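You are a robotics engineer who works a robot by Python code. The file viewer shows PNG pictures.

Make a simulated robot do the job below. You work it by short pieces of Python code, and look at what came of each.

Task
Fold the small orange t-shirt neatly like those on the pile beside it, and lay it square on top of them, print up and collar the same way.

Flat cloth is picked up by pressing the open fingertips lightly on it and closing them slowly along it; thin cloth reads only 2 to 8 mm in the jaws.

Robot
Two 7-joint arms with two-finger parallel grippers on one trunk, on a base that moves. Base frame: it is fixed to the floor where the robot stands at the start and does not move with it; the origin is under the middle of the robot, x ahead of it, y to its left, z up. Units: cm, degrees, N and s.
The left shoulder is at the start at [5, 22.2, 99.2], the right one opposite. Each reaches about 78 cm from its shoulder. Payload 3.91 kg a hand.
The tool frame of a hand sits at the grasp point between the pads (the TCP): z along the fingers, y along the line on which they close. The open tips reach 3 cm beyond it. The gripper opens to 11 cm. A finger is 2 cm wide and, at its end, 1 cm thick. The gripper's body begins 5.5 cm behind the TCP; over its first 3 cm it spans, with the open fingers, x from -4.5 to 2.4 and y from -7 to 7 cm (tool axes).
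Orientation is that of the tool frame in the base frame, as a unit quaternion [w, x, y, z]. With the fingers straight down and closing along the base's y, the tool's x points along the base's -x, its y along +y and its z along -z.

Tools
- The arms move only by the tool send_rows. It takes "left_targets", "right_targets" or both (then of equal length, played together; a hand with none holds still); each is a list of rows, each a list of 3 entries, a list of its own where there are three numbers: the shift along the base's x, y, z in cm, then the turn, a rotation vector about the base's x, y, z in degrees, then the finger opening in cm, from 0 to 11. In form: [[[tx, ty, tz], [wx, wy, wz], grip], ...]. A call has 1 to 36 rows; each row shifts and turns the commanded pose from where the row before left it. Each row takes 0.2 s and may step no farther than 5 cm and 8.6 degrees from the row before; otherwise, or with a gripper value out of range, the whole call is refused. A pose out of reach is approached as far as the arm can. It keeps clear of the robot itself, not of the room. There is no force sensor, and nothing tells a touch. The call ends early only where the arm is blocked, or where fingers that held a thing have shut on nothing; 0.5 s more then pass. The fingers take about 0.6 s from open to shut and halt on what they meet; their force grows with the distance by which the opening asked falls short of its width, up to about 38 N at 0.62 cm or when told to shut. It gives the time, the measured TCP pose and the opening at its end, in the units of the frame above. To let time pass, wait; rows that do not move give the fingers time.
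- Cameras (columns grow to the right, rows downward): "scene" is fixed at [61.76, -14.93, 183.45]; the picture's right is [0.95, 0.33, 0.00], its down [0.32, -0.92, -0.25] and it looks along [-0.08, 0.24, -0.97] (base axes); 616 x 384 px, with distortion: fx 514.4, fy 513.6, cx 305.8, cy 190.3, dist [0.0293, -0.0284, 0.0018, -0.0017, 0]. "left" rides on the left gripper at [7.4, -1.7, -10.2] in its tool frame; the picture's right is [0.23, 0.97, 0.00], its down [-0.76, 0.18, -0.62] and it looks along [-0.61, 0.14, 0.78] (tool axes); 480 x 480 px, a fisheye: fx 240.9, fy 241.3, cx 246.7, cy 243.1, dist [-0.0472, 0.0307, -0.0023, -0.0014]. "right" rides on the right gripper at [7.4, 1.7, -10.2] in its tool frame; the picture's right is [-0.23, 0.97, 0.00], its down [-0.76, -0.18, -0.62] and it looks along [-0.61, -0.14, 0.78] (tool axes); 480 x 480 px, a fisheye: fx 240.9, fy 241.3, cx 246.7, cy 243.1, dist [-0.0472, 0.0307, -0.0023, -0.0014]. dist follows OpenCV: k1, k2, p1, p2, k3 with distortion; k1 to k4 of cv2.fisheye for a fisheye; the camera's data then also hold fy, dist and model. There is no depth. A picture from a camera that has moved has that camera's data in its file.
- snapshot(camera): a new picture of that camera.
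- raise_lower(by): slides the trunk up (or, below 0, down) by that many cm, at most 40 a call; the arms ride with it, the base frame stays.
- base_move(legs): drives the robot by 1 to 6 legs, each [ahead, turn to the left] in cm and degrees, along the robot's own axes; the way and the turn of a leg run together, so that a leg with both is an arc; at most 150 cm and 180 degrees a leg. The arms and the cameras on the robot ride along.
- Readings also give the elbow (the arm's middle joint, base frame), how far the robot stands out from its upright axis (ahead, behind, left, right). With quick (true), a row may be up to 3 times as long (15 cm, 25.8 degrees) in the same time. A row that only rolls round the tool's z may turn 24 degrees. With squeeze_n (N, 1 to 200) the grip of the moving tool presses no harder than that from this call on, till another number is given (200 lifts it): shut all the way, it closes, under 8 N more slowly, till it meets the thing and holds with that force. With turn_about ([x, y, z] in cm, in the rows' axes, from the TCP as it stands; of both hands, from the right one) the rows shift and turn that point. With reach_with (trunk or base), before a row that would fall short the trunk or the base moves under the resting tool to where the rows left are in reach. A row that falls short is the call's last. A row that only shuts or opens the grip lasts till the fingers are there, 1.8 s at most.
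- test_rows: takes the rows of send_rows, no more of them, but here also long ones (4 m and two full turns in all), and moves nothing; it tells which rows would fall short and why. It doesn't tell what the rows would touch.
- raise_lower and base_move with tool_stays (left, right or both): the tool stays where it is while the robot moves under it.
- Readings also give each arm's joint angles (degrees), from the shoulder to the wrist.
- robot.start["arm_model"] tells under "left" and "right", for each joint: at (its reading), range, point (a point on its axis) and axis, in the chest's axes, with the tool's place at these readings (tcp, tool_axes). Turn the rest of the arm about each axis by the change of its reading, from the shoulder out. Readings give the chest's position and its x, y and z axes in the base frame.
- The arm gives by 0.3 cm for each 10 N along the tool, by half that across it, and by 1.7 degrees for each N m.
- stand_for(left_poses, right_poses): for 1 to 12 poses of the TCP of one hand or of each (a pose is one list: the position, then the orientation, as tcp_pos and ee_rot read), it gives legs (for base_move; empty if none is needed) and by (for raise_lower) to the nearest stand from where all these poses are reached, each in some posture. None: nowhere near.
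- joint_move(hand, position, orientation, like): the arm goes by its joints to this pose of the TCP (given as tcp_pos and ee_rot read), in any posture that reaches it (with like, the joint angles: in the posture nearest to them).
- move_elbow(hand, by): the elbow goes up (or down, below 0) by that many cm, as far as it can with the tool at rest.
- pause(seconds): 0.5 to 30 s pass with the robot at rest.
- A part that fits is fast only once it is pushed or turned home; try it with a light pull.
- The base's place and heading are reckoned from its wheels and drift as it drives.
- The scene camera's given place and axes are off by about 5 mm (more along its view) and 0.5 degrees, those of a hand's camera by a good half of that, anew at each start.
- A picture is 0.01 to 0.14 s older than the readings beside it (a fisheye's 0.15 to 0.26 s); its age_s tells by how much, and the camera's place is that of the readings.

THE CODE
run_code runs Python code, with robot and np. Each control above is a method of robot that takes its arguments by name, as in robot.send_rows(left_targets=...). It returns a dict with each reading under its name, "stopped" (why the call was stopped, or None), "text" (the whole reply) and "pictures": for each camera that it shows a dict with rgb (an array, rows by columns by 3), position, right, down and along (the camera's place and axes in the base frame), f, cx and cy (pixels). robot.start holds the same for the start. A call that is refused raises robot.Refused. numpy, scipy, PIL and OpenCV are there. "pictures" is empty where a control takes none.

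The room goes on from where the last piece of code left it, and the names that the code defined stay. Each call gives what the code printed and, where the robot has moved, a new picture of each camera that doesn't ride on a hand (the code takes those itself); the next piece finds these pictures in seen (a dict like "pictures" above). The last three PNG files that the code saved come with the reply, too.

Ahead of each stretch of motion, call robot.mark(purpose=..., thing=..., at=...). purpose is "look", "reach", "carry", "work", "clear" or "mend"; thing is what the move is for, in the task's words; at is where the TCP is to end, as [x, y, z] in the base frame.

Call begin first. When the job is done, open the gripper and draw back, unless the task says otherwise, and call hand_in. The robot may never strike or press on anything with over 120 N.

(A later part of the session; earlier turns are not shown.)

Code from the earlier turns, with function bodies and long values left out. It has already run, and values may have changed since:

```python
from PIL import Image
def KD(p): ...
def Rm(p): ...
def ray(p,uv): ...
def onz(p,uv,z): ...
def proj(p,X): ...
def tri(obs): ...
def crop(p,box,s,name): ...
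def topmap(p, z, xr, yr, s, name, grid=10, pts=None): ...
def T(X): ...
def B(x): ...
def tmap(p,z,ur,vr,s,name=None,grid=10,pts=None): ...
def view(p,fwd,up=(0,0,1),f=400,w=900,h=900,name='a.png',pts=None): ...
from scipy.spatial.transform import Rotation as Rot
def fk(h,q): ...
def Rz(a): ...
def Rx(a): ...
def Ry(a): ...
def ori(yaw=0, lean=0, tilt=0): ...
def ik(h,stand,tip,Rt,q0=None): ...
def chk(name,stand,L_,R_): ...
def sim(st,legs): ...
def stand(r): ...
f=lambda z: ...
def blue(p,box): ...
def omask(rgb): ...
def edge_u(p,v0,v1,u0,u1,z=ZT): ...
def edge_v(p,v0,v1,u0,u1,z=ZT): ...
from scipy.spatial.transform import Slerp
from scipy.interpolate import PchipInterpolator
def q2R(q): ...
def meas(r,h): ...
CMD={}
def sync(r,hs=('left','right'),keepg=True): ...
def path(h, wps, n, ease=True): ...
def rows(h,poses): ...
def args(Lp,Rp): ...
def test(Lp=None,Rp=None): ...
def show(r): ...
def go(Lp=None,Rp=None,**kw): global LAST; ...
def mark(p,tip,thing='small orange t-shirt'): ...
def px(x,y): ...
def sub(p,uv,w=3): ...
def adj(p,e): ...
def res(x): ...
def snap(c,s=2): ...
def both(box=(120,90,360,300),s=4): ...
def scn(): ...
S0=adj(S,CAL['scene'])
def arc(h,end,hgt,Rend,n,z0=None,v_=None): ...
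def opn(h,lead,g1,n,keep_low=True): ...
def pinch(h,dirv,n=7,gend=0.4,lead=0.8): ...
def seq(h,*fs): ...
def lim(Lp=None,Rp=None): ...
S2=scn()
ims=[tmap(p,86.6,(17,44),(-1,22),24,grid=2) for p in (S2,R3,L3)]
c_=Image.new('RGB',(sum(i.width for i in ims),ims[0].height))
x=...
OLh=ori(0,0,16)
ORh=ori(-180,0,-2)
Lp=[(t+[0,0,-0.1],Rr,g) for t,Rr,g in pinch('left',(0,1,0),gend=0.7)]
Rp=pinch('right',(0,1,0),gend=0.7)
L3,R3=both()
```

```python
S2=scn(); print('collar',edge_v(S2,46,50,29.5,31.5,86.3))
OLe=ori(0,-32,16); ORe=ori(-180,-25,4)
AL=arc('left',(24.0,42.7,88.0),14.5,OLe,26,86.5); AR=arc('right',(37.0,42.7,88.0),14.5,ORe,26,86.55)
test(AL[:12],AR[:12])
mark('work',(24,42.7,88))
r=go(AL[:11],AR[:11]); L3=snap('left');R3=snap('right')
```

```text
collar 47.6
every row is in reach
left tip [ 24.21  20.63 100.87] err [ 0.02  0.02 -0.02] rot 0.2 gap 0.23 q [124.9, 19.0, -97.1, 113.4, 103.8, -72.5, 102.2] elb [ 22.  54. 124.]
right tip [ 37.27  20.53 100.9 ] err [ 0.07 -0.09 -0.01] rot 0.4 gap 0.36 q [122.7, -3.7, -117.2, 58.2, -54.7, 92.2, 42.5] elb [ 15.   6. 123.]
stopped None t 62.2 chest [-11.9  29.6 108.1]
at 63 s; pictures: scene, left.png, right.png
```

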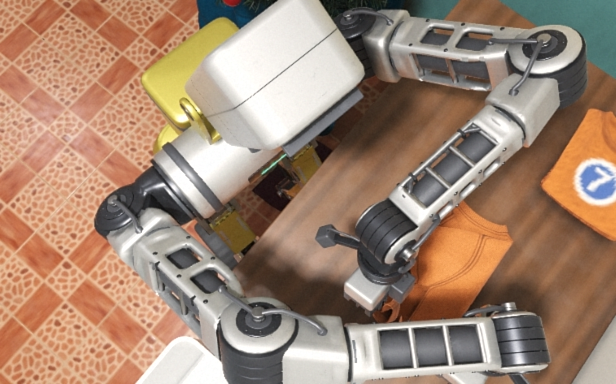

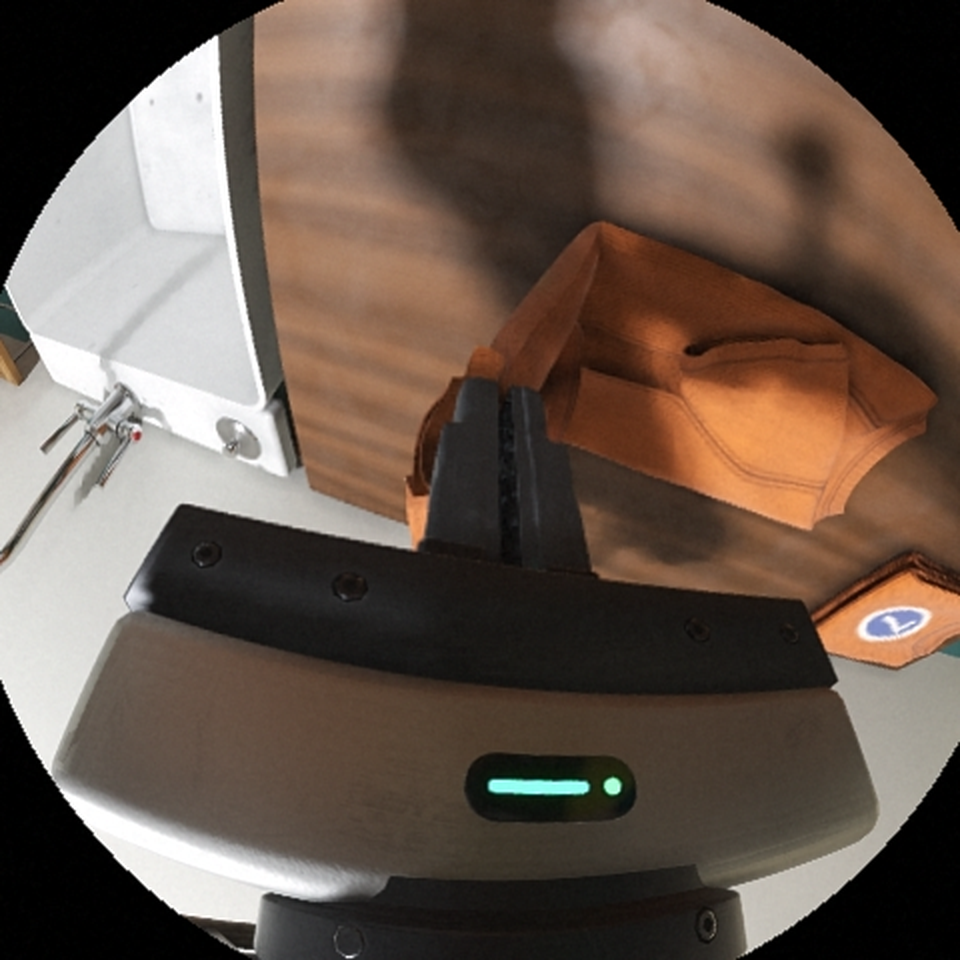

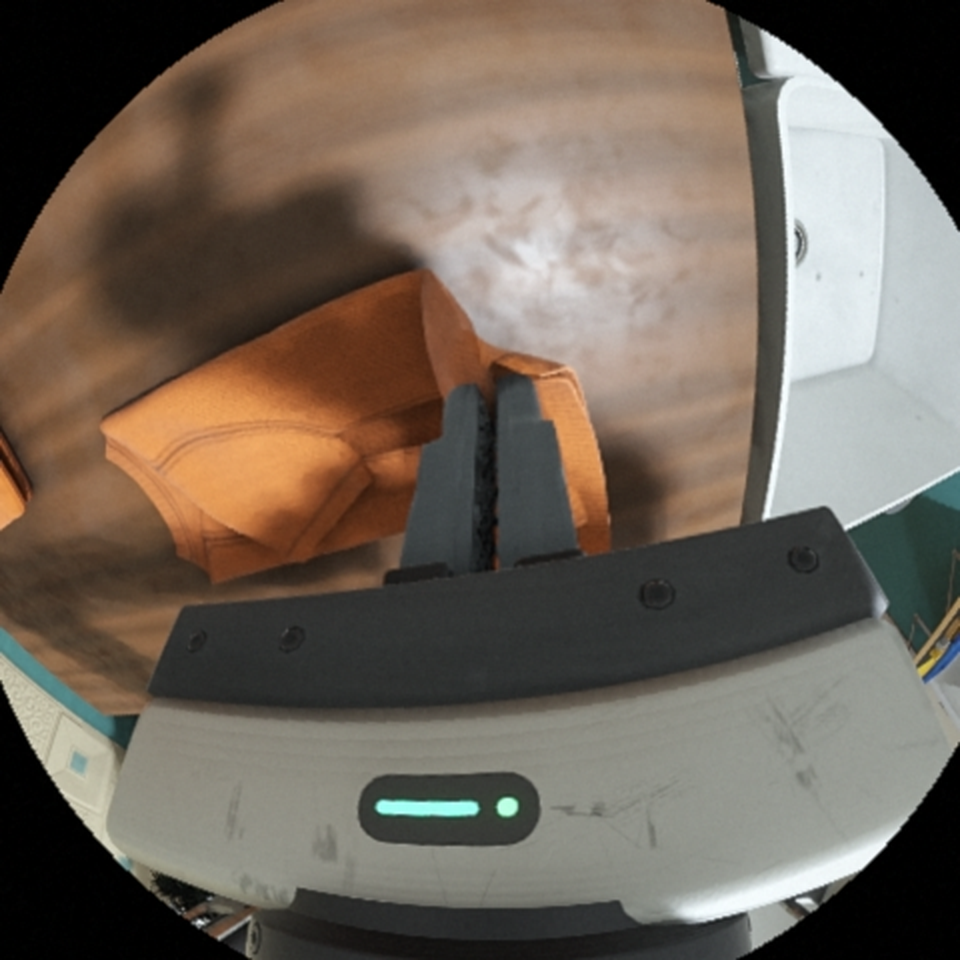

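```python
# front of the round part under the chest, from the first picture (it lies on the robot's middle plane y=0)
for uv in [(75.5,152),(70,147),(60,141)]:
    d=ray(S0,uv)[0]; t=(0-S0['position'][1])/d[1]; print('mid-plane',(S0['position']+d*t).round(1))
for uv in [(72,110),(31,193),(44,168),(101,125),(110,121)]:
    print(uv,[onz(S0,uv,z)[0].round(1).tolist() for z in (60,70,78,86)])
st=(-9.6,29.8,9,108)
chk('half end',st,[((24,42.7,88),(0,-32,16)),((24,49,89),(0,-15,16))],[((37,42.7,88),(-180,-22,6)),((37,49,89),(-180,-5,6))])
for y0,y1 in((0,180),(-180,0),(0,-180)):
  print('yaws',y0,y1)
  chk('pick',st,[((30.5,28,87),(y0,15,0))],[])
  chk('place',(-9.6,29.8,9,120),[((43.5,82,113),(y1,22,0)),((43.5,59,91),(y1,45,0))],[])
```

```text
mid-plane [11.7  0.  91.1]
mid-plane [12.2  0.  94.5]
mid-plane [11.6  0.  97.1]
(72, 110) [[-10.9, 15.1, 60.0], [-5.0, 12.6, 70.0], [-0.2, 10.7, 78.0], [4.5, 8.7, 86.0]]
(31, 193) [[-11.0, -8.0, 60.0], [-5.0, -8.6, 70.0], [-0.3, -9.0, 78.0], [4.5, -9.5, 86.0]]
(44, 168) [[-10.8, -1.2, 60.0], [-4.9, -2.3, 70.0], [-0.1, -3.2, 78.0], [4.6, -4.1, 86.0]]
(101, 125) [[-2.3, 13.7, 60.0], [2.9, 11.4, 70.0], [7.1, 9.5, 78.0], [11.3, 7.6, 86.0]]
(110, 121) [[-0.6, 15.4, 60.0], [4.5, 13.0, 70.0], [8.6, 11.0, 78.0], [12.6, 9.0, 86.0]]
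half end (-9.6, 29.8, 9, 108)
   left (24, 42.7, 88) (0, -32, 16) [ 113.   55. -121.  133.   93.  -38.   59.] 0.0 27.1 [  5.  78. 114.]
   left (24, 49, 89) (0, -15, 16) [ 122.   57. -122.  134.   91.  -55.   64.] 0.0 26.4 [  4.  79. 117.]
   right (37, 42.7, 88) (-180, -22, 6) [ 152.  -20. -144.  117. -144.    3. -169.] 19.22 55.6 [ 11.  22. 132.]
   right (37, 49, 89) (-180, -5, 6) [ 146.  -20. -144.   97. -161.  -20. -150.] 13.92 55.5 [ 14.  22. 130.]
yaws 0 180
pick (-9.6, 29.8, 9, 108)
   left (30.5, 28, 87) (0, 15, 0) [ 117.  -18. -121.   74.  124.  -77.   68.] 0.0 49.1 [ 18.  46. 120.]
place (-9.6, 29.8, 9, 120)
   left (43.5, 82, 113) (180, 22, 0) [ 103.   28.  -87.   32.   66. -101.  169.] 0.02 57.4 [ 16.  69. 126.]
   left (43.5, 59, 91) (180, 45, 0) [  45.  -20.   -1.   58.  -59. -101.  169.] 1.19 54.1 [ 14.  46. 102.]
yaws -180 0
pick (-9.6, 29.8, 9, 108)
   left (30.5, 28, 87) (-180, 15, 0) [ 124.  -17. -144.   68.  161.  -65.  169.] 18.76 49.1 [ 17.  46. 122.]
place (-9.6, 29.8, 9, 120)
   left (43.5, 82, 113) (0, 22, 0) [ 115.   24. -135.   32.  108.  -89.  -10.] 0.01 57.4 [ 15.  67. 131.]
   left (43.5, 59, 91) (0, 45, 0) [  97.   -4. -144.   53.   97.  -83.   44.] 0.0 54.1 [ 22.  54. 122.]
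yaws 0 -180
pick (-9.6, 29.8, 9, 108)
   left (30.5, 28, 87) (0, 15, 0) [ 117.  -18. -121.   74.  124.  -77.   68.] 0.0 49.1 [ 18.  46. 120.]
place (-9.6, 29.8, 9, 120)
   left (43.5, 82, 113) (-180, 22, 0) [ 103.   28.  -87.   32.   66. -101.  169.] 0.02 57.4 [ 16.  69. 126.]
   left (43.5, 59, 91) (-180, 45, 0) [  45.  -20.   -1.   58.  -59. -101.  169.] 1.19 54.1 [ 14.  46. 102.]
at 63 s; pictures: none, as the robot has not moved
```

```python
def ik2(h,st,tip,Rt):
    best=None; base={'left':[115,20,-110,80,105,-75],'right':[115,5,-120,70,-60,80]}[h]
    for j7 in(-120,0,120):
        s=ik(h,st,tip,Rt,base+[j7])
        sc=s[1]*100+np.abs(s[0][:6]-base).sum()
        if best is None or sc<best[0]: best=(sc,s)
    return best[1]
def chk(name,stand,L_,R_):
    print(name,stand)
    for h,l in(('left',L_),('right',R_)):
        for tip,o in l: print('  ',h,tip,o,*ik2(h,stand,tip,ori(*o)))
for st in [(-9.6,29.8,9,108),(-8,29.8,9,108),(-9,29.8,14,108)]:
  chk('half',st,[((24.2,20.6,101),(0,-13,16)),((24,42.7,88),(0,-32,16))],[((37,42.7,88),(-180,-22,6)),((37,49,89),(-180,-5,6))])
  chk('pick',st,[((30.5,28,87),(0,15,0)),((30.5,28,87),(-180,15,0)),((30.5,28,87),(-180,5,0))],[])
  chk('place',st[:3]+(116,),[((43.5,82,113),(y1,22,0)) for y1 in(0,180)]+[((43.5,59,91),(y1,45,0)) for y1 in (0,180)],[])
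```

```text
half (-9.6, 29.8, 9, 108)
   left (24.2, 20.6, 101) (0, -13, 16) [122.  -0. -90. 102. 104. -71.  93.] 0.0 40.1 [ 17.  54. 124.]
   left (24, 42.7, 88) (0, -32, 16) [ 106.   57. -112.  133.   91.  -42.   60.] 0.0 27.1 [  5.  79. 112.]
   right (37, 42.7, 88) (-180, -22, 6) [ 100.  -20. -111.   45.  -78.   99.   72.] 0.01 55.6 [ 24.  25. 112.]
   right (37, 49, 89) (-180, -5, 6) [ 104.  -20. -111.   46.  -70.   84.   71.] 0.0 55.5 [ 23.  25. 114.]
pick (-9.6, 29.8, 9, 108)
   left (30.5, 28, 87) (0, 15, 0) [ 106.  -13. -108.   74.  107.  -89.   74.] 0.0 49.1 [ 21.  49. 115.]
   left (30.5, 28, 87) (-180, 15, 0) [ 109.  -14. -111.   74.  111.  -86. -107.] 0.0 49.1 [ 20.  48. 116.]
   left (30.5, 28, 87) (-180, 5, 0) [ 108.   -6. -109.   82.  110.  -78. -107.] 0.0 46.8 [ 20.  52. 117.]
place (-9.6, 29.8, 9, 116)
   left (43.5, 82, 113) (0, 22, 0) [ 113.   20. -123.   18.   98.  -97.  -18.] 0.0 58.5 [ 17.  65. 126.]
   left (43.5, 82, 113) (180, 22, 0) [ 113.   20. -122.   18.   97.  -97.  162.] 0.01 58.5 [ 17.  65. 126.]
   left (43.5, 59, 91) (0, 45, 0) [  99.    2. -133.   57.   89.  -90.   43.] 0.0 53.3 [ 21.  57. 119.]
   left (43.5, 59, 91) (180, 45, 0) [  99.    1. -134.   57.   89.  -90. -137.] 0.0 53.3 [ 21.  56. 119.]
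half (-8, 29.8, 9, 108)
   left (24.2, 20.6, 101) (0, -13, 16) [123.  -0. -89. 104. 105. -71.  96.] 0.0 39.1 [ 19.  54. 124.]
   left (24, 42.7, 88) (0, -32, 16) [ 105.   59. -112.  136.   89.  -43.   62.] 0.0 25.5 [  6.  79. 112.]
   right (37, 42.7, 88) (-180, -22, 6) [ 105.  -20. -116.   51.  -70.   95.   75.] 0.0 54.6 [ 25.  25. 114.]
   right (37, 49, 89) (-180, -5, 6) [ 109.  -20. -117.   51.  -62.   80.   74.] 0.0 54.5 [ 24.  24. 116.]
pick (-8, 29.8, 9, 108)
   left (30.5, 28, 87) (0, 15, 0) [ 106.  -12. -107.   79.  107.  -89.   77.] 0.0 47.8 [ 22.  49. 116.]
   left (30.5, 28, 87) (-180, 15, 0) [ 110.  -13. -111.   79.  111.  -85. -104.] 0.0 47.8 [ 22.  48. 117.]
   left (30.5, 28, 87) (-180, 5, 0) [ 109.   -5. -109.   86.  110.  -77. -104.] 0.0 45.5 [ 22.  52. 117.]
place (-8, 29.8, 9, 116)
   left (43.5, 82, 113) (0, 22, 0) [ 118.   28. -123.   35.   97.  -96.  -10.] 0.0 57.1 [ 16.  69. 128.]
   left (43.5, 82, 113) (180, 22, 0) [ 121.   25. -139.   35.  111.  -92.  169.] 0.01 57.1 [ 16.  68. 129.]
   left (43.5, 59, 91) (0, 45, 0) [ 101.    4. -132.   64.   88.  -91.   47.] 0.0 51.7 [ 23.  58. 120.]
   left (43.5, 59, 91) (180, 45, 0) [ 101.    4. -134.   64.   89.  -90. -133.] 0.0 51.7 [ 23.  58. 121.]
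half (-9, 29.8, 14, 108)
   left (24.2, 20.6, 101) (0, -13, 16) [121.  -5. -88.  99. 105. -71.  90.] 0.0 41.1 [ 16.  54. 123.]
   left (24, 42.7, 88) (0, -32, 16) [ 105.   50. -112.  130.   94.  -41.   57.] 0.0 28.5 [  5.  78. 113.]
   right (37, 42.7, 88) (-180, -22, 6) [ 108.  -14. -121.   57.  -66.   93.   77.] 0.0 53.4 [ 26.  25. 116.]
   right (37, 49, 89) (-180, -5, 6) [ 108.  -12. -115.   57.  -66.   81.   77.] 0.0 53.4 [ 26.  24. 116.]
pick (-9, 29.8, 14, 108)
   left (30.5, 28, 87) (0, 15, 0) [ 110.  -20. -111.   70.  113.  -85.   69.] 0.0 50.2 [ 19.  47. 116.]
   left (30.5, 28, 87) (-180, 15, 0) [ 108.  -20. -110.   70.  111.  -87. -110.] 0.0 50.2 [ 19.  48. 116.]
   left (30.5, 28, 87) (-180, 5, 0) [ 108.  -12. -108.   78.  110.  -79. -110.] 0.0 48.0 [ 19.  52. 116.]
place (-9, 29.8, 14, 116)
   left (43.5, 82, 113) (0, 22, 0) [ 109.   11. -120.    8.   98.  -96.  -22.] 0.72 59.7 [ 17.  63. 125.]
   left (43.5, 82, 113) (180, 22, 0) [ 109.   11. -121.    8.   98.  -96.  158.] 0.72 59.7 [ 17.  63. 125.]
   left (43.5, 59, 91) (0, 45, 0) [  97.   -5. -132.   51.   88.  -90.   40.] 0.0 54.6 [ 20.  56. 118.]
   left (43.5, 59, 91) (180, 45, 0) [  97.   -6. -133.   51.   89.  -90. -140.] 0.0 54.6 [ 20.  55. 118.]
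at 63 s; pictures: none, as the robot has not moved
```

```python
r=robot.base_move(legs=[[4.2,19.8]],tool_stays='both'); print(r['stopped'],stand(r)); show(r); LAST=r
sync(r)
L4=snap('left');R4=snap('right'); S2=scn()
```

```text
stopped in leg 1: the robot was blocked (the scanner: something stands in the base's way); the commanded pose is now the measured one [-9.01585893 29.3295438   1.3288055 ]
left tip [ 24.36  20.78 100.89] err [0.17 0.16 0.  ] rot 0.3 gap 0.23 q [124.2, 8.0, -93.4, 108.4, 105.2, -70.5, 98.4] elb [ 20.  54. 125.]
right tip [ 37.39  20.77 100.91] err [ 0.2   0.15 -0.  ] rot 0.3 gap 0.36 q [130.3, 13.7, -121.7, 81.3, -53.9, 87.8, 54.5] elb [ 19.   2. 126.]
stopped stopped in leg 1: the robot was blocked (the scanner: something stands in the base's way); the commanded pose is now the measured one t 66.9 chest [ -9.5  29.4 108.1]
at 67 s; pictures: scene, left.png, right.png
```

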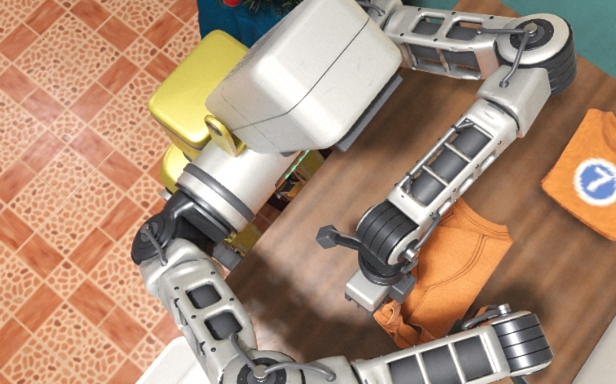

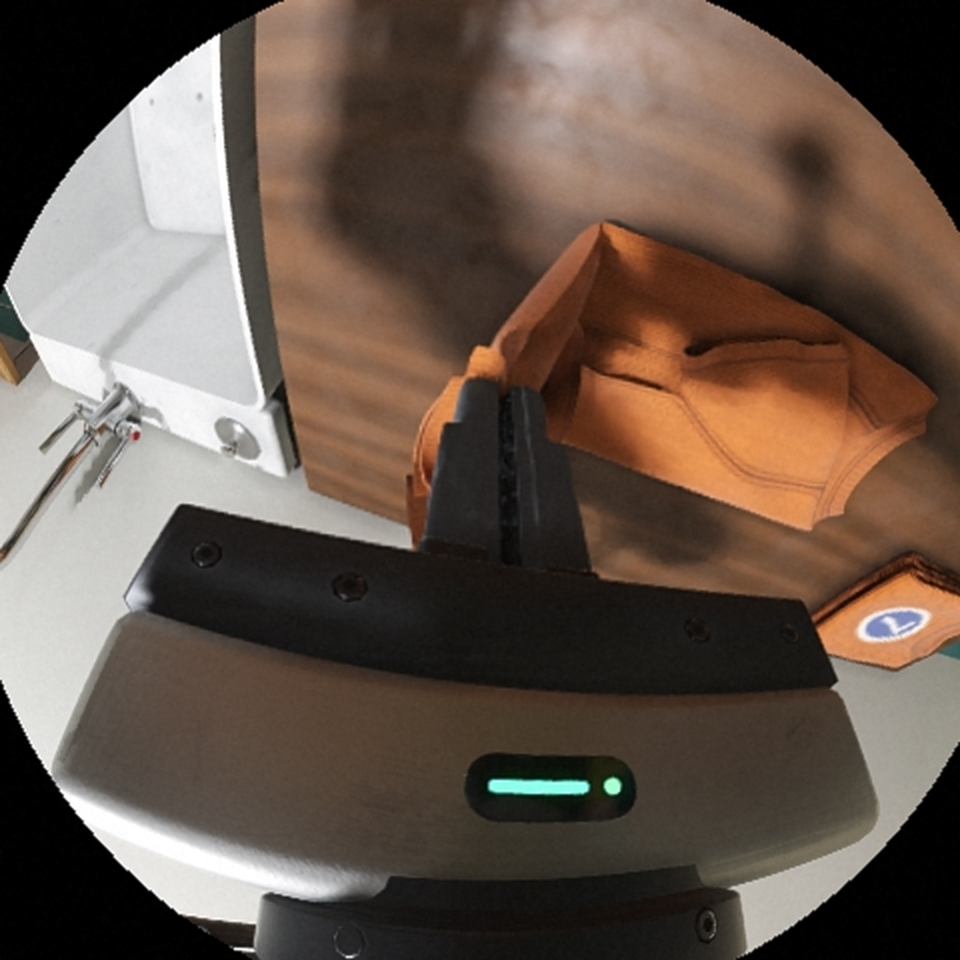

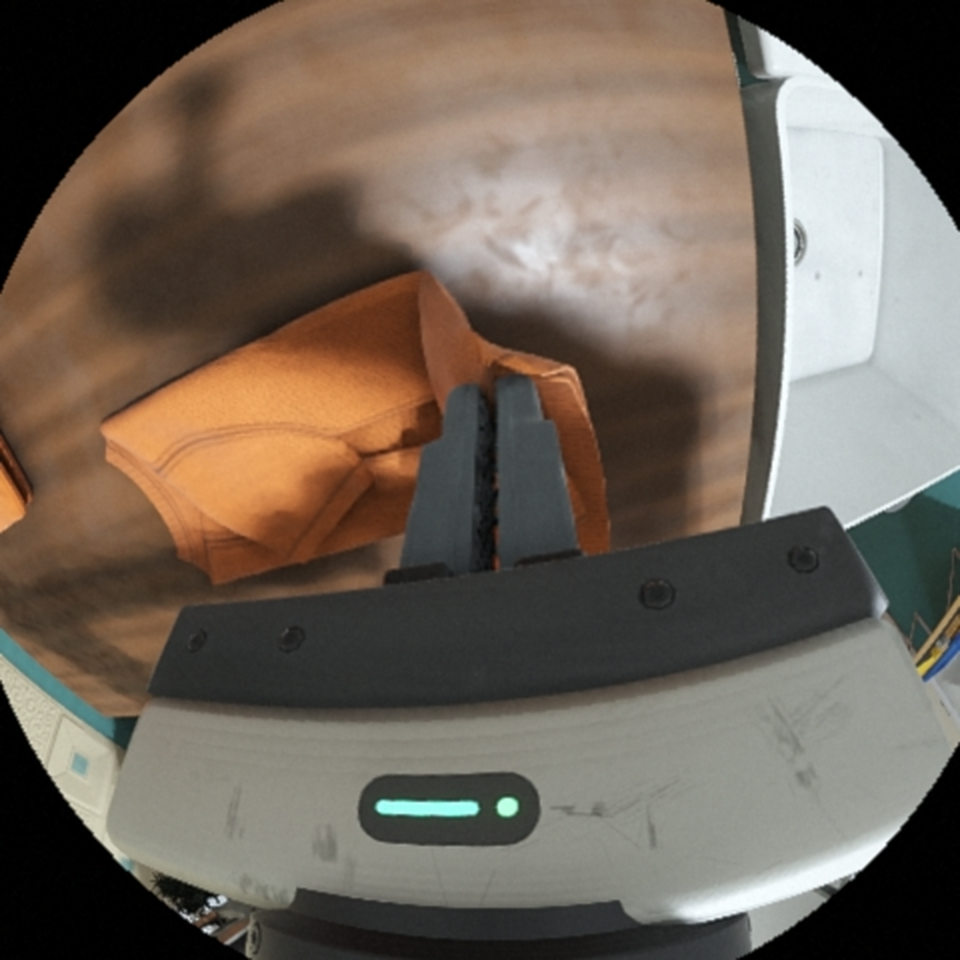

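```python
st=(-9.3,29.35,1.3,108)
chk('half',st,[],[((37,42.7,88),(-180,l,t)) for l,t in((-20,8),(-20,18),(-14,8),(-14,14),(-8,8))]+[((37,48.5,88.5),(-180,l,t)) for l,t in((0,10),(4,10),(8,10))])
for l,t,tl in((-20,14,26),(-16,12,24),(-12,10,22)):
    Lp=path('left',[(.3,(24.2,30,101),ori(0,-20,18),0),(.7,(24,40,94),ori(0,-28,tl),0),(1,(24,42.7,88),ori(0,-30,tl),0)],10,ease=False)
    Rp=path('right',[(.3,(37.2,30,101),ori(-180,-13,5),0),(.7,(37,40,94),ori(-180,l,t),0),(1,(37,42.7,88),ori(-180,l,t),0)],10,ease=False)
    Lp+=[(np.array([24,49,88.5]),ori(0,-15,tl),2.6)]; Rp+=[(np.array([37,49,88.5]),ori(-180,l+18,t),2.6)]
    print(l,t,end=' '); test(Lp,Rp)
```

```text
half (-9.3, 29.35, 1.3, 108)
   right (37, 42.7, 88) (-180, -20, 8) [  91.  -20.  -90.   53. -102.  103.   74.] 2.46 57.3 [ 23.  20. 109.]
   right (37, 42.7, 88) (-180, -20, 18) [  90.  -20.  -90.   59. -111.  103.   80.] 1.71 55.1 [ 23.  20. 108.]
   right (37, 42.7, 88) (-180, -14, 8) [  92.  -20.  -90.   52. -100.  100.   73.] 0.91 55.6 [ 23.  20. 109.]
   right (37, 42.7, 88) (-180, -14, 14) [  91.  -20.  -90.   56. -105.  100.   77.] 0.39 54.2 [ 23.  20. 109.]
   right (37, 42.7, 88) (-180, -8, 8) [ 106.  -20. -111.   54.  -72.   83.   72.] 0.0 54.0 [ 22.  20. 115.]
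   right (37, 48.5, 88.5) (-180, 0, 10) [ 93. -20. -90.  53. -97.  86.  75.] 1.03 55.4 [ 23.  20. 110.]
   right (37, 48.5, 88.5) (-180, 4, 10) [ 96. -20. -95.  53. -89.  81.  74.] 0.02 54.3 [ 23.  20. 111.]
   right (37, 48.5, 88.5) (-180, 8, 10) [ 110.  -20. -116.   58.  -62.   64.   72.] 0.0 53.2 [ 22.  20. 117.]
-20 14 left hand would fall short: row 7, 8, 9, 10, 11 (row 7: joint 4 at its end (1 is at the shoulder); short by 2.5 cm and 2.0 degrees; the last pose is in reach with the trunk moved by -10.0 cm; with reach_with the robot looks for a place from which the rows are in reach)
right hand would fall short: row 9, 10, 11 (row 9: joint 2 at its end (1 is at the shoulder); short by 2.3 cm and 1.0 degrees; no clear posture reaches the last pose from here; it does with the tool turned by [27.0, -10.0, 7.0] degrees about the base axes; with reach_with the robot looks for a place from which the rows are in reach)
-16 12 left hand would fall short: row 7, 8, 9, 10, 11 (row 7: joint 4 at its end (1 is at the shoulder); short by 1.0 cm and 1.0 degrees; the last pose is in reach with the trunk moved by -10.0 cm; with reach_with the robot looks for a place from which the rows are in reach)
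right hand would fall short: row 10 (row 10: joint 2 at its end (1 is at the shoulder); short by 0.9 cm and 0.0 degrees; no clear posture reaches the last pose from here; it does with the base 20.0 cm ahead and 0.0 to the left and the trunk moved by 15.0; it does with the tool turned by [28.0, -10.0, 6.0] degrees about the base axes; with reach_with the robot looks for a place from which the rows are in reach)
-12 10 left hand would fall short: row 11 (row 11: joint 4 at its end (1 is at the shoulder); short by 4.7 cm and 13.0 degrees; the last pose is in reach with the trunk moved by -10.0 cm; with reach_with the robot looks for a place from which the rows are in reach)
at 67 s; pictures: scene
```

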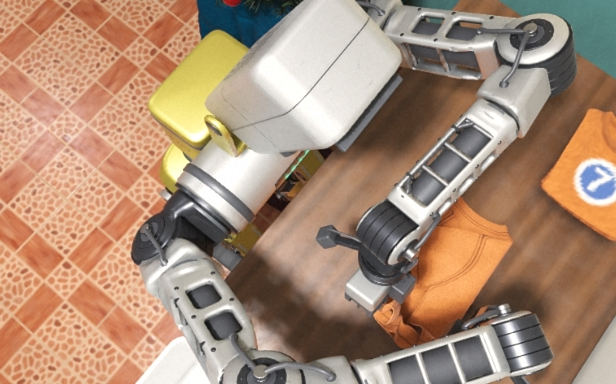

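```python
def rest(h,u,l1,t1,yaw):
    ph=np.linspace(np.radians(74),np.pi,15)[1:]; t0,R0,_=CMD[h]; sl=Slerp([0,1],Rot.from_matrix([R0,ori(yaw,l1,t1)])); out=[]
    s=np.arange(1,17)/16; s=0.55*s+0.45*(1-np.cos(np.pi*s))/2
    P_=PchipInterpolator([0,.25,.55,.8,1],[t0,[u,27.5,101.2],[u,35.3,97.8],[u,40.2,92.8],[u,42.2,88.6]])
    return [(P_(x),sl(x).as_matrix(),0) for x in s]
Lp=rest('left',24.0,-28,13,0); Rp=rest('right',37.1,-10,7,-180); lim(Lp,Rp)
test(Lp+[(np.array([24,49,88.5]),ori(0,-12,12),2.6)],Rp+[(np.array([37,49,88.5]),ori(-180,8,7),2.6)])
```

```text
left_targets 16 max step 2.38 1.2
right_targets 16 max step 2.32 0.52
every row is in reach
at 67 s; pictures: scene
```

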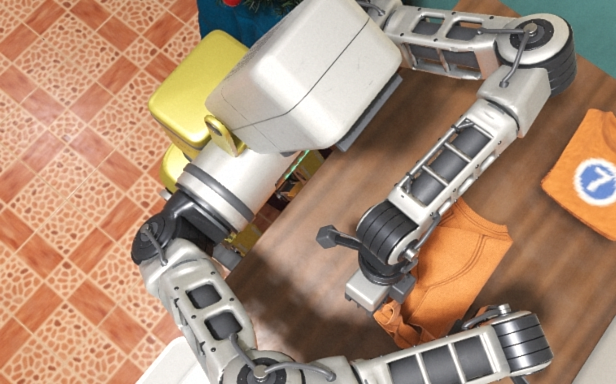

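```python
mark('work',(24,42.2,88.6))
r=go(Lp,Rp); L3=snap('left');R3=snap('right'); S2=scn(); tmap(S2,87.0,(15,50),(15,60),20,'a.png',grid=5);
```

```text
left tip [23.99 42.17 88.57] err [-0.01 -0.03 -0.03] rot 0.3 gap 0.23 q [103.5, 66.8, -106.1, 138.5, 88.7, -53.1, 67.2] elb [  8.  79. 111.]
right tip [37.11 42.22 88.6 ] err [0.01 0.02 0.  ] rot 0.3 gap 0.36 q [106.9, -21.9, -114.5, 50.4, -67.7, 84.3, 68.7] elb [ 22.  21. 115.]
stopped None t 70.7 chest [ -9.5  29.4 108.1]
at 71 s; pictures: scene, left.png, right.png, a.png
```

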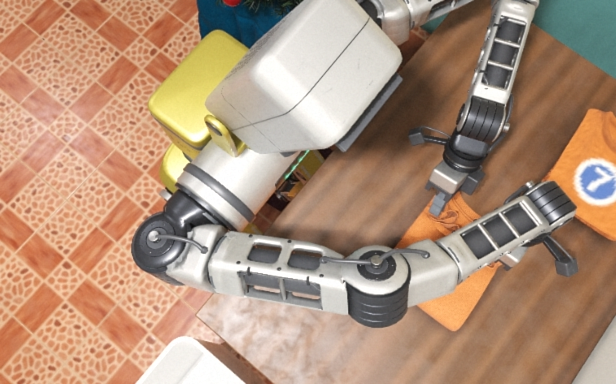

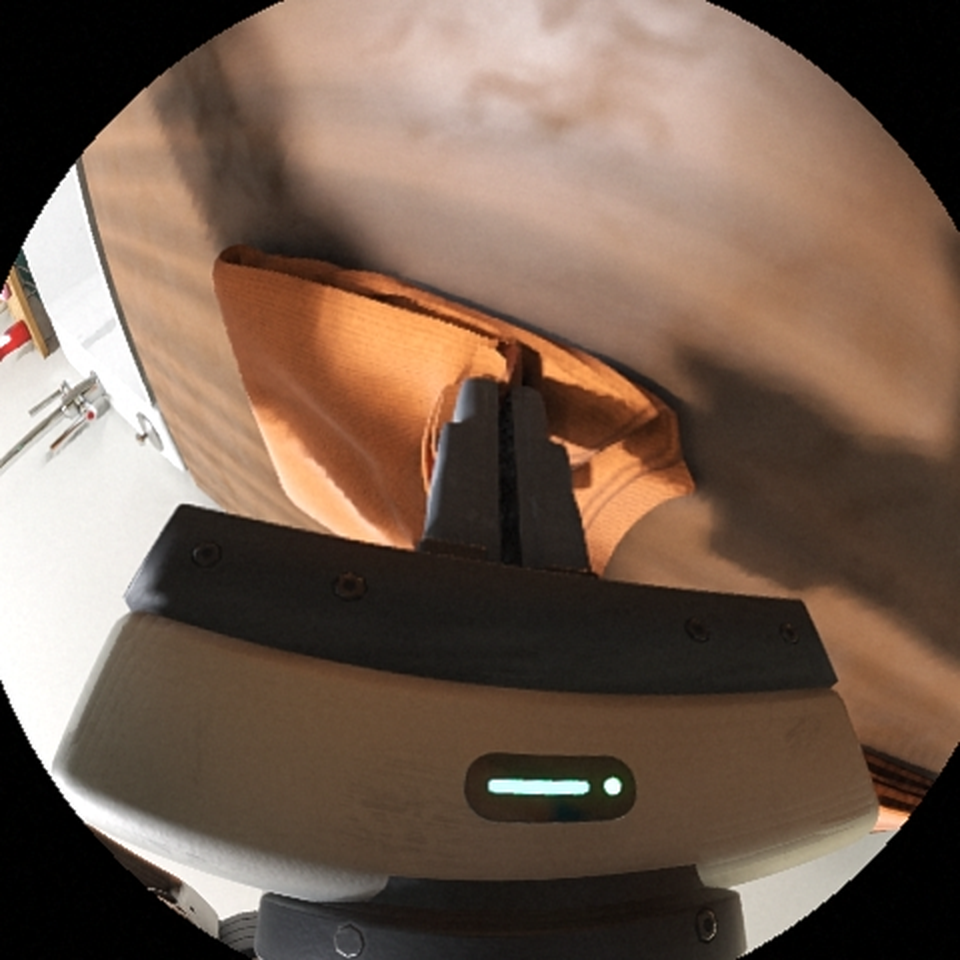

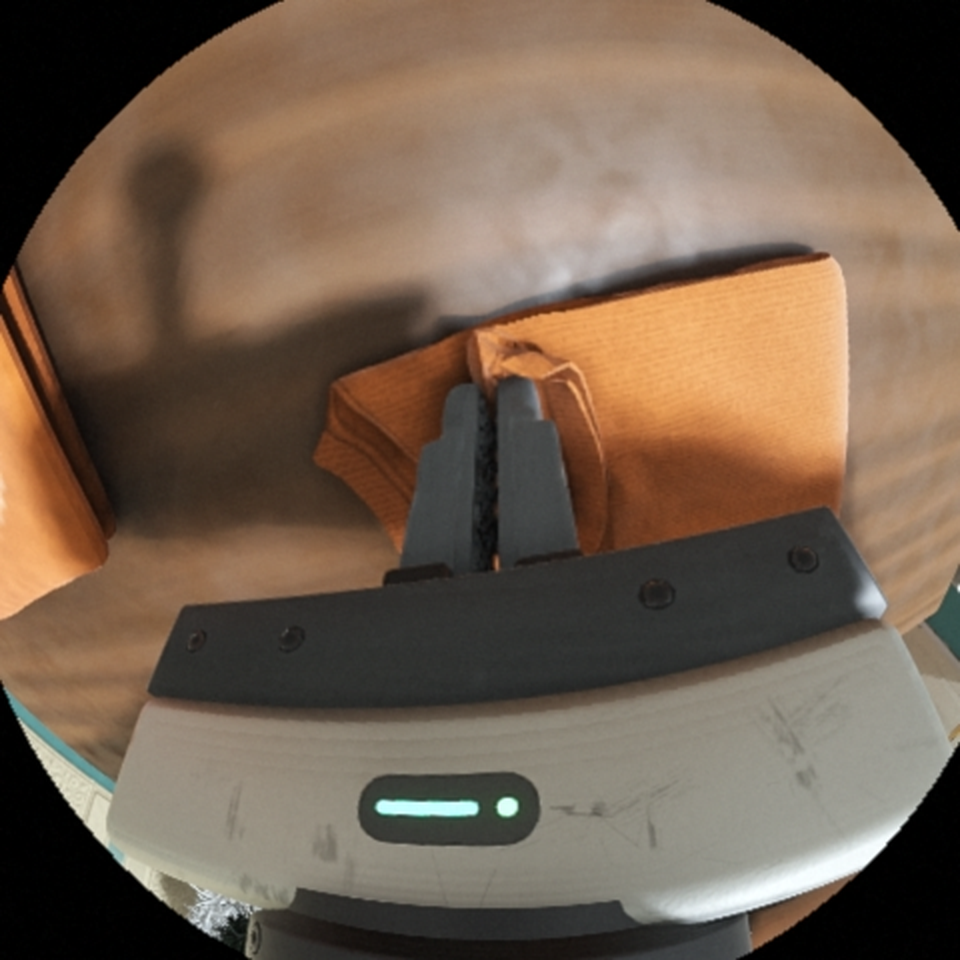

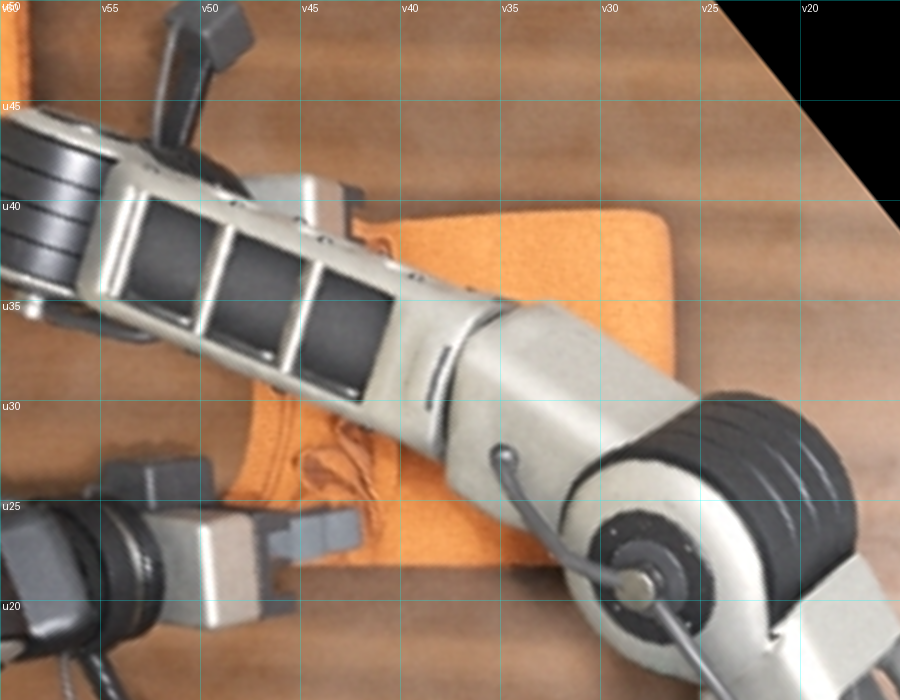

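```python
mark('clear',(24,50,93))
Lp=seq('left',lambda:path('left',[(1,(24,42.8,88.1),ori(0,-26,13),0)],2,ease=False),lambda:opn('left',(0,1,0),2.6,3),
   lambda:path('left',[(.3,(24.1,45.4,88.1),ori(0,-12,12),2.6),(.72,(24.2,49.3,87.7),ori(0,-3,10),2.6),(1,(24,50,93),ori(0,0,8),2.6)],11,ease=False))
Rp=seq('right',lambda:path('right',[(1,(37.1,42.8,88.0),ori(-180,-8,7),0)],2,ease=False),lambda:opn('right',(0,1,0),2.6,3),
   lambda:path('right',[(.3,(37,45.4,87.8),ori(-180,1,6),2.6),(.72,(36.9,49.3,87.6),ori(-180,11,5),2.6),(1,(37.5,49,93),ori(-180,12,4),2.6)],11,ease=False))
test(Lp,Rp); lim(Lp,Rp)
r=go(Lp,Rp); L3=snap('left');R3=snap('right')
```

```text
every row is in reach
left_targets 16 max step 2.43 4.25
right_targets 16 max step 2.49 2.74
left tip [23.98 50.05 93.04] err [-0.02  0.05  0.04] rot 0.3 gap 2.57 q [117.4, 59.4, -103.9, 133.8, 98.8, -85.2, 71.8] elb [ 10.  77. 115.]
right tip [37.48 48.98 93.01] err [-0.02 -0.02  0.01] rot 0.3 gap 2.57 q [104.9, -17.5, -100.8, 49.6, -68.2, 75.0, 66.0] elb [ 23.  19. 115.]
stopped None t 74.5 chest [ -9.5  29.4 108. ]
at 74 s; pictures: scene, left.png, right.png
```

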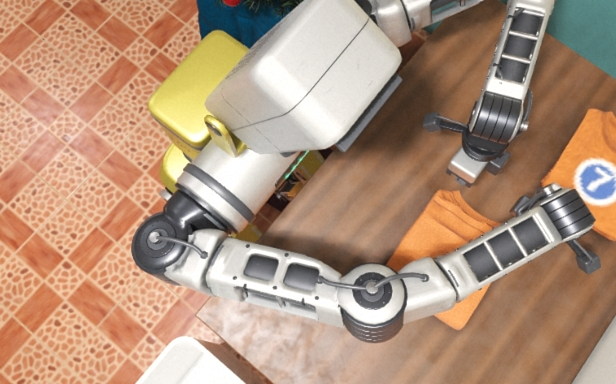

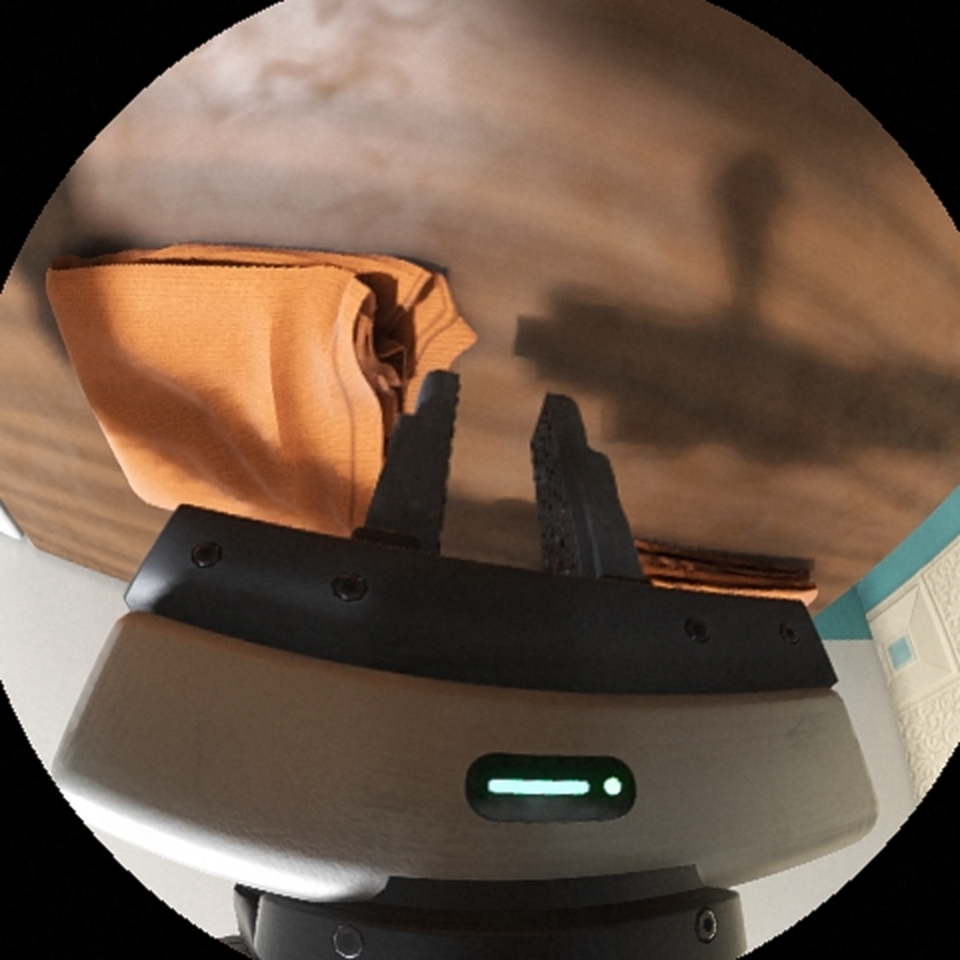

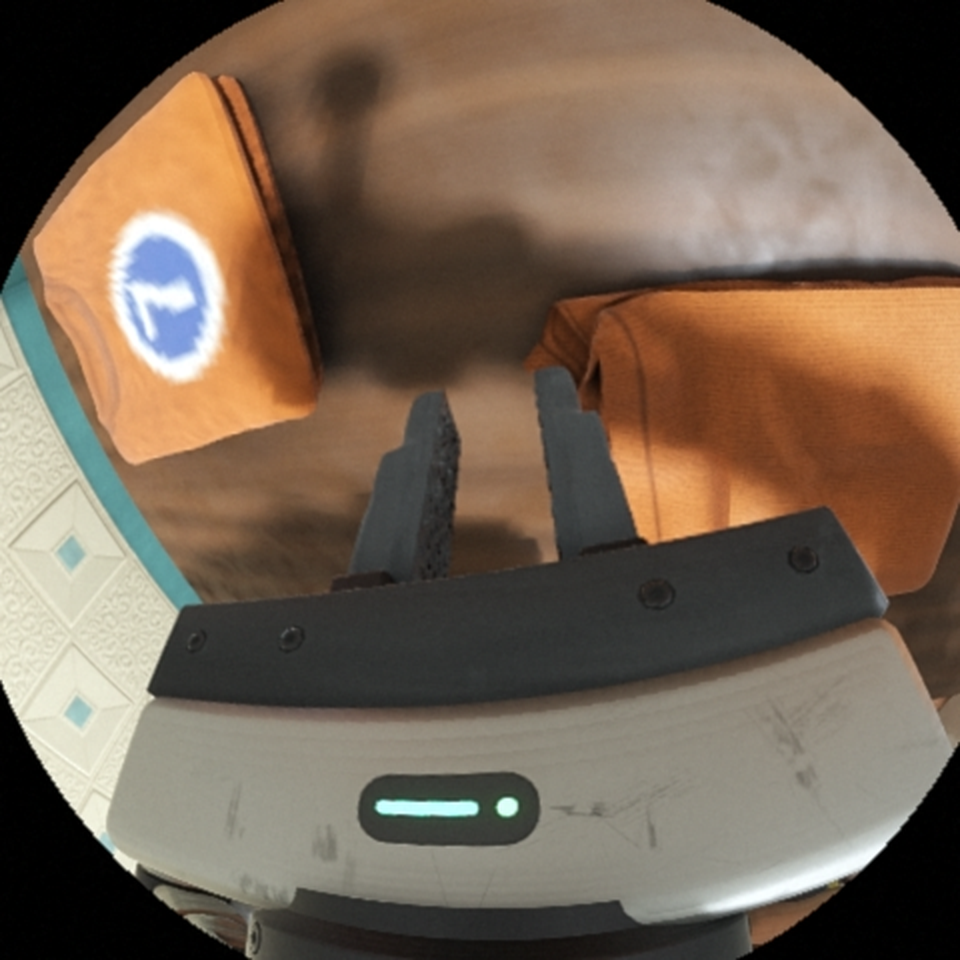

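```python
OP=ori(-180,10,0)
Lp=path('left',[(.5,(27,41,95),ori(-90,5,4),3.5),(1,(30.5,27.3,92),OP,4.4)],30)
Rp=path('right',[(.35,(40,36,98),ori(-180,10,2),2.6),(1,(36,0,102),ori(-180,0,0),2.6)],17); Rp+=[Rp[-1]]*13
lim(Lp,Rp); test(Lp,Rp)
```

```text
left_targets 30 max step 1.18 8.11
right_targets 30 max step 4.1 1.24
every row is in reach
at 74 s; pictures: scene
```

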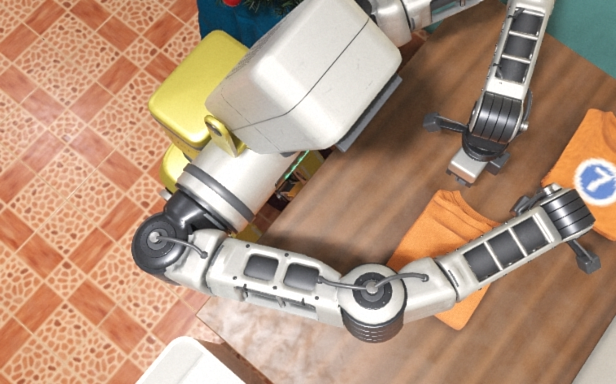

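```python
RP=R3; LPk=L3
mark('reach',(30.5,27.3,92))
r=go(Lp,Rp); L3=snap('left');R3=snap('right',0); S2=scn()
ims=[tmap(p,87.3,(17,44),(20,54),20,grid=2) for p in (S2,L3)]+[tmap(RP,89.3,(30,57),(54,84),20,grid=2)]
c_=Image.new('RGB',(sum(i.width for i in ims),ims[0].height)); x=0
for i in ims: c_.paste(i,(x,0)); x+=i.width
c_.save('a.png')
```

```text
left tip [30.48 27.31 91.96] err [-0.02  0.01 -0.04] rot 0.3 gap 4.36 q [102.1, 2.4, -93.8, 85.6, 100.8, -97.9, -98.6] elb [ 24.  52. 114.]
right tip [3.5980e+01 3.0000e-02 1.0201e+02] err [-0.02  0.03  0.01] rot 0.3 gap 2.57 q [121.1, 55.0, -103.2, 91.6, -71.8, 101.9, 37.5] elb [ 13. -16. 117.]
stopped None t 80.8 chest [ -9.5  29.4 108.2]
at 81 s; pictures: scene, left.png, a.png
```

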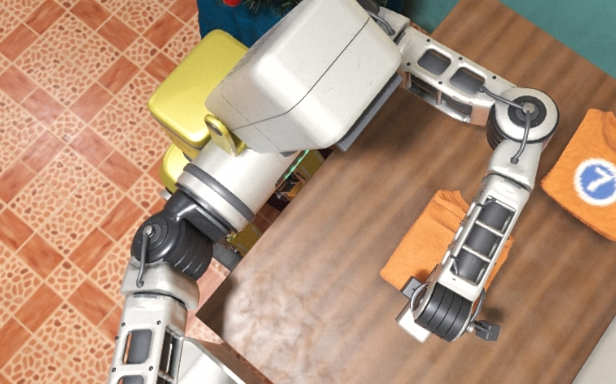

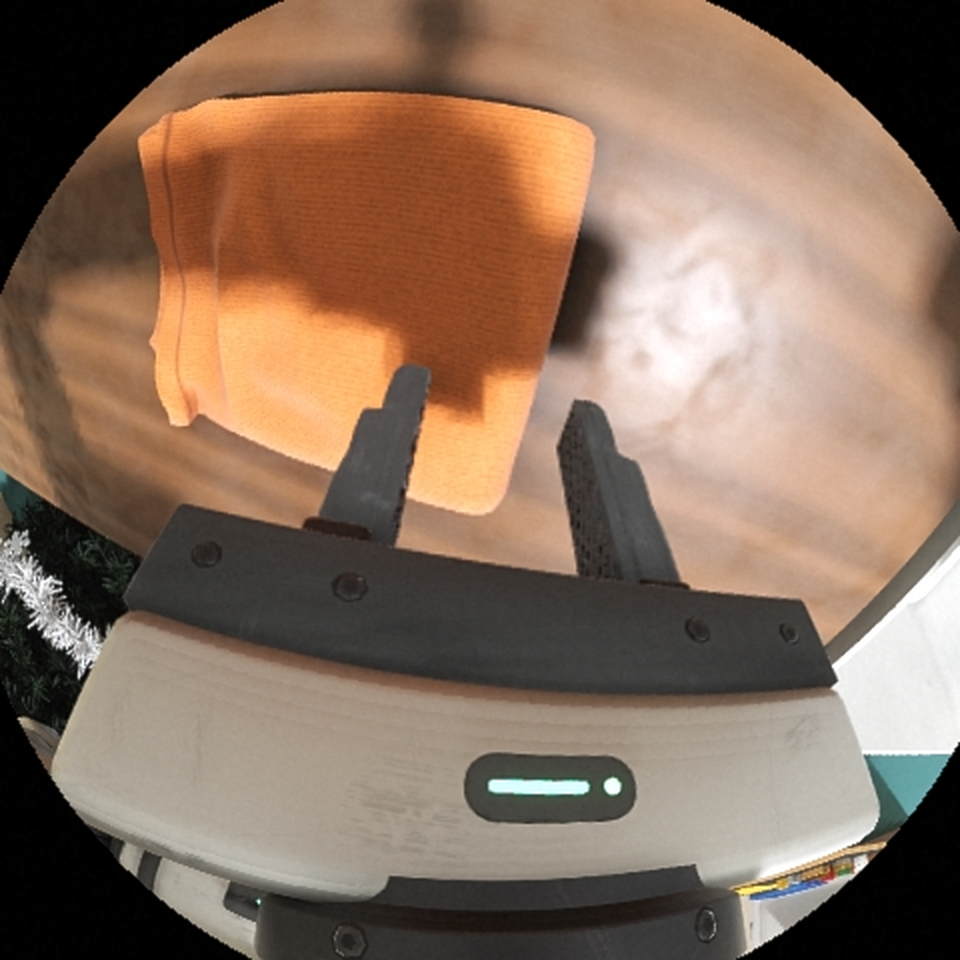

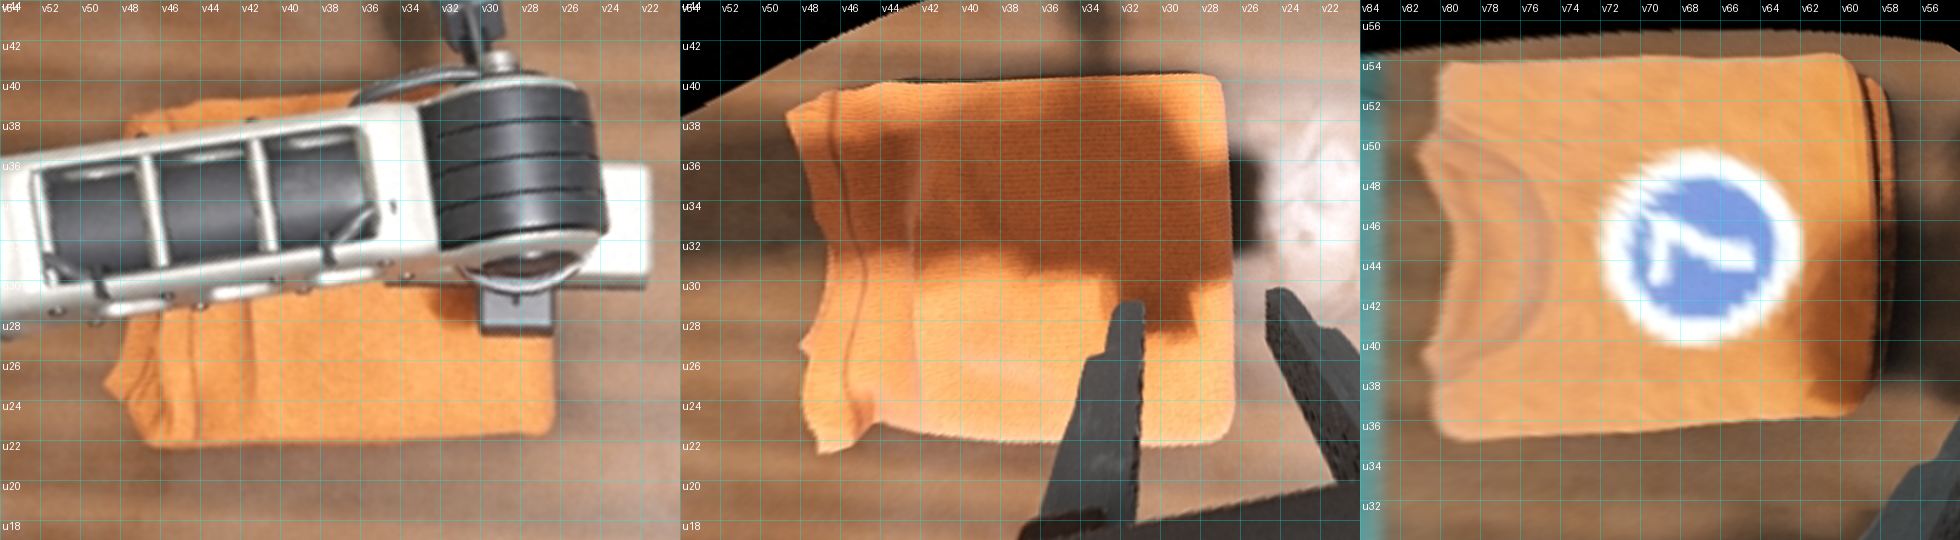

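```python
OP=ori(-178,11,0)
Lp=path('left',[(.5,(30.9,27.7,88.8),OP,4.4),(1,(31.0,28.05,86.45),OP,4.4)],7)
mark('reach',(31,28,86.5))
r=go(Lp); L3=snap('left');R3=snap('right')
```

```text
left tip [30.94 28.06 86.53] err [-0.06  0.01  0.08] rot 0.2 gap 4.36 q [96.6, 3.1, -97.8, 86.4, 95.6, -93.7, -96.6] elb [ 25.  52. 111.]
right tip [3.5970e+01 5.0000e-02 1.0204e+02] err [-0.03  0.05  0.04] rot 0.3 gap 2.57 q [121.1, 55.0, -103.2, 91.6, -71.8, 101.9, 37.5] elb [ 13. -16. 118.]
stopped None t 82.6 chest [ -9.5  29.4 108.2]
at 83 s; pictures: scene, left.png, right.png
```

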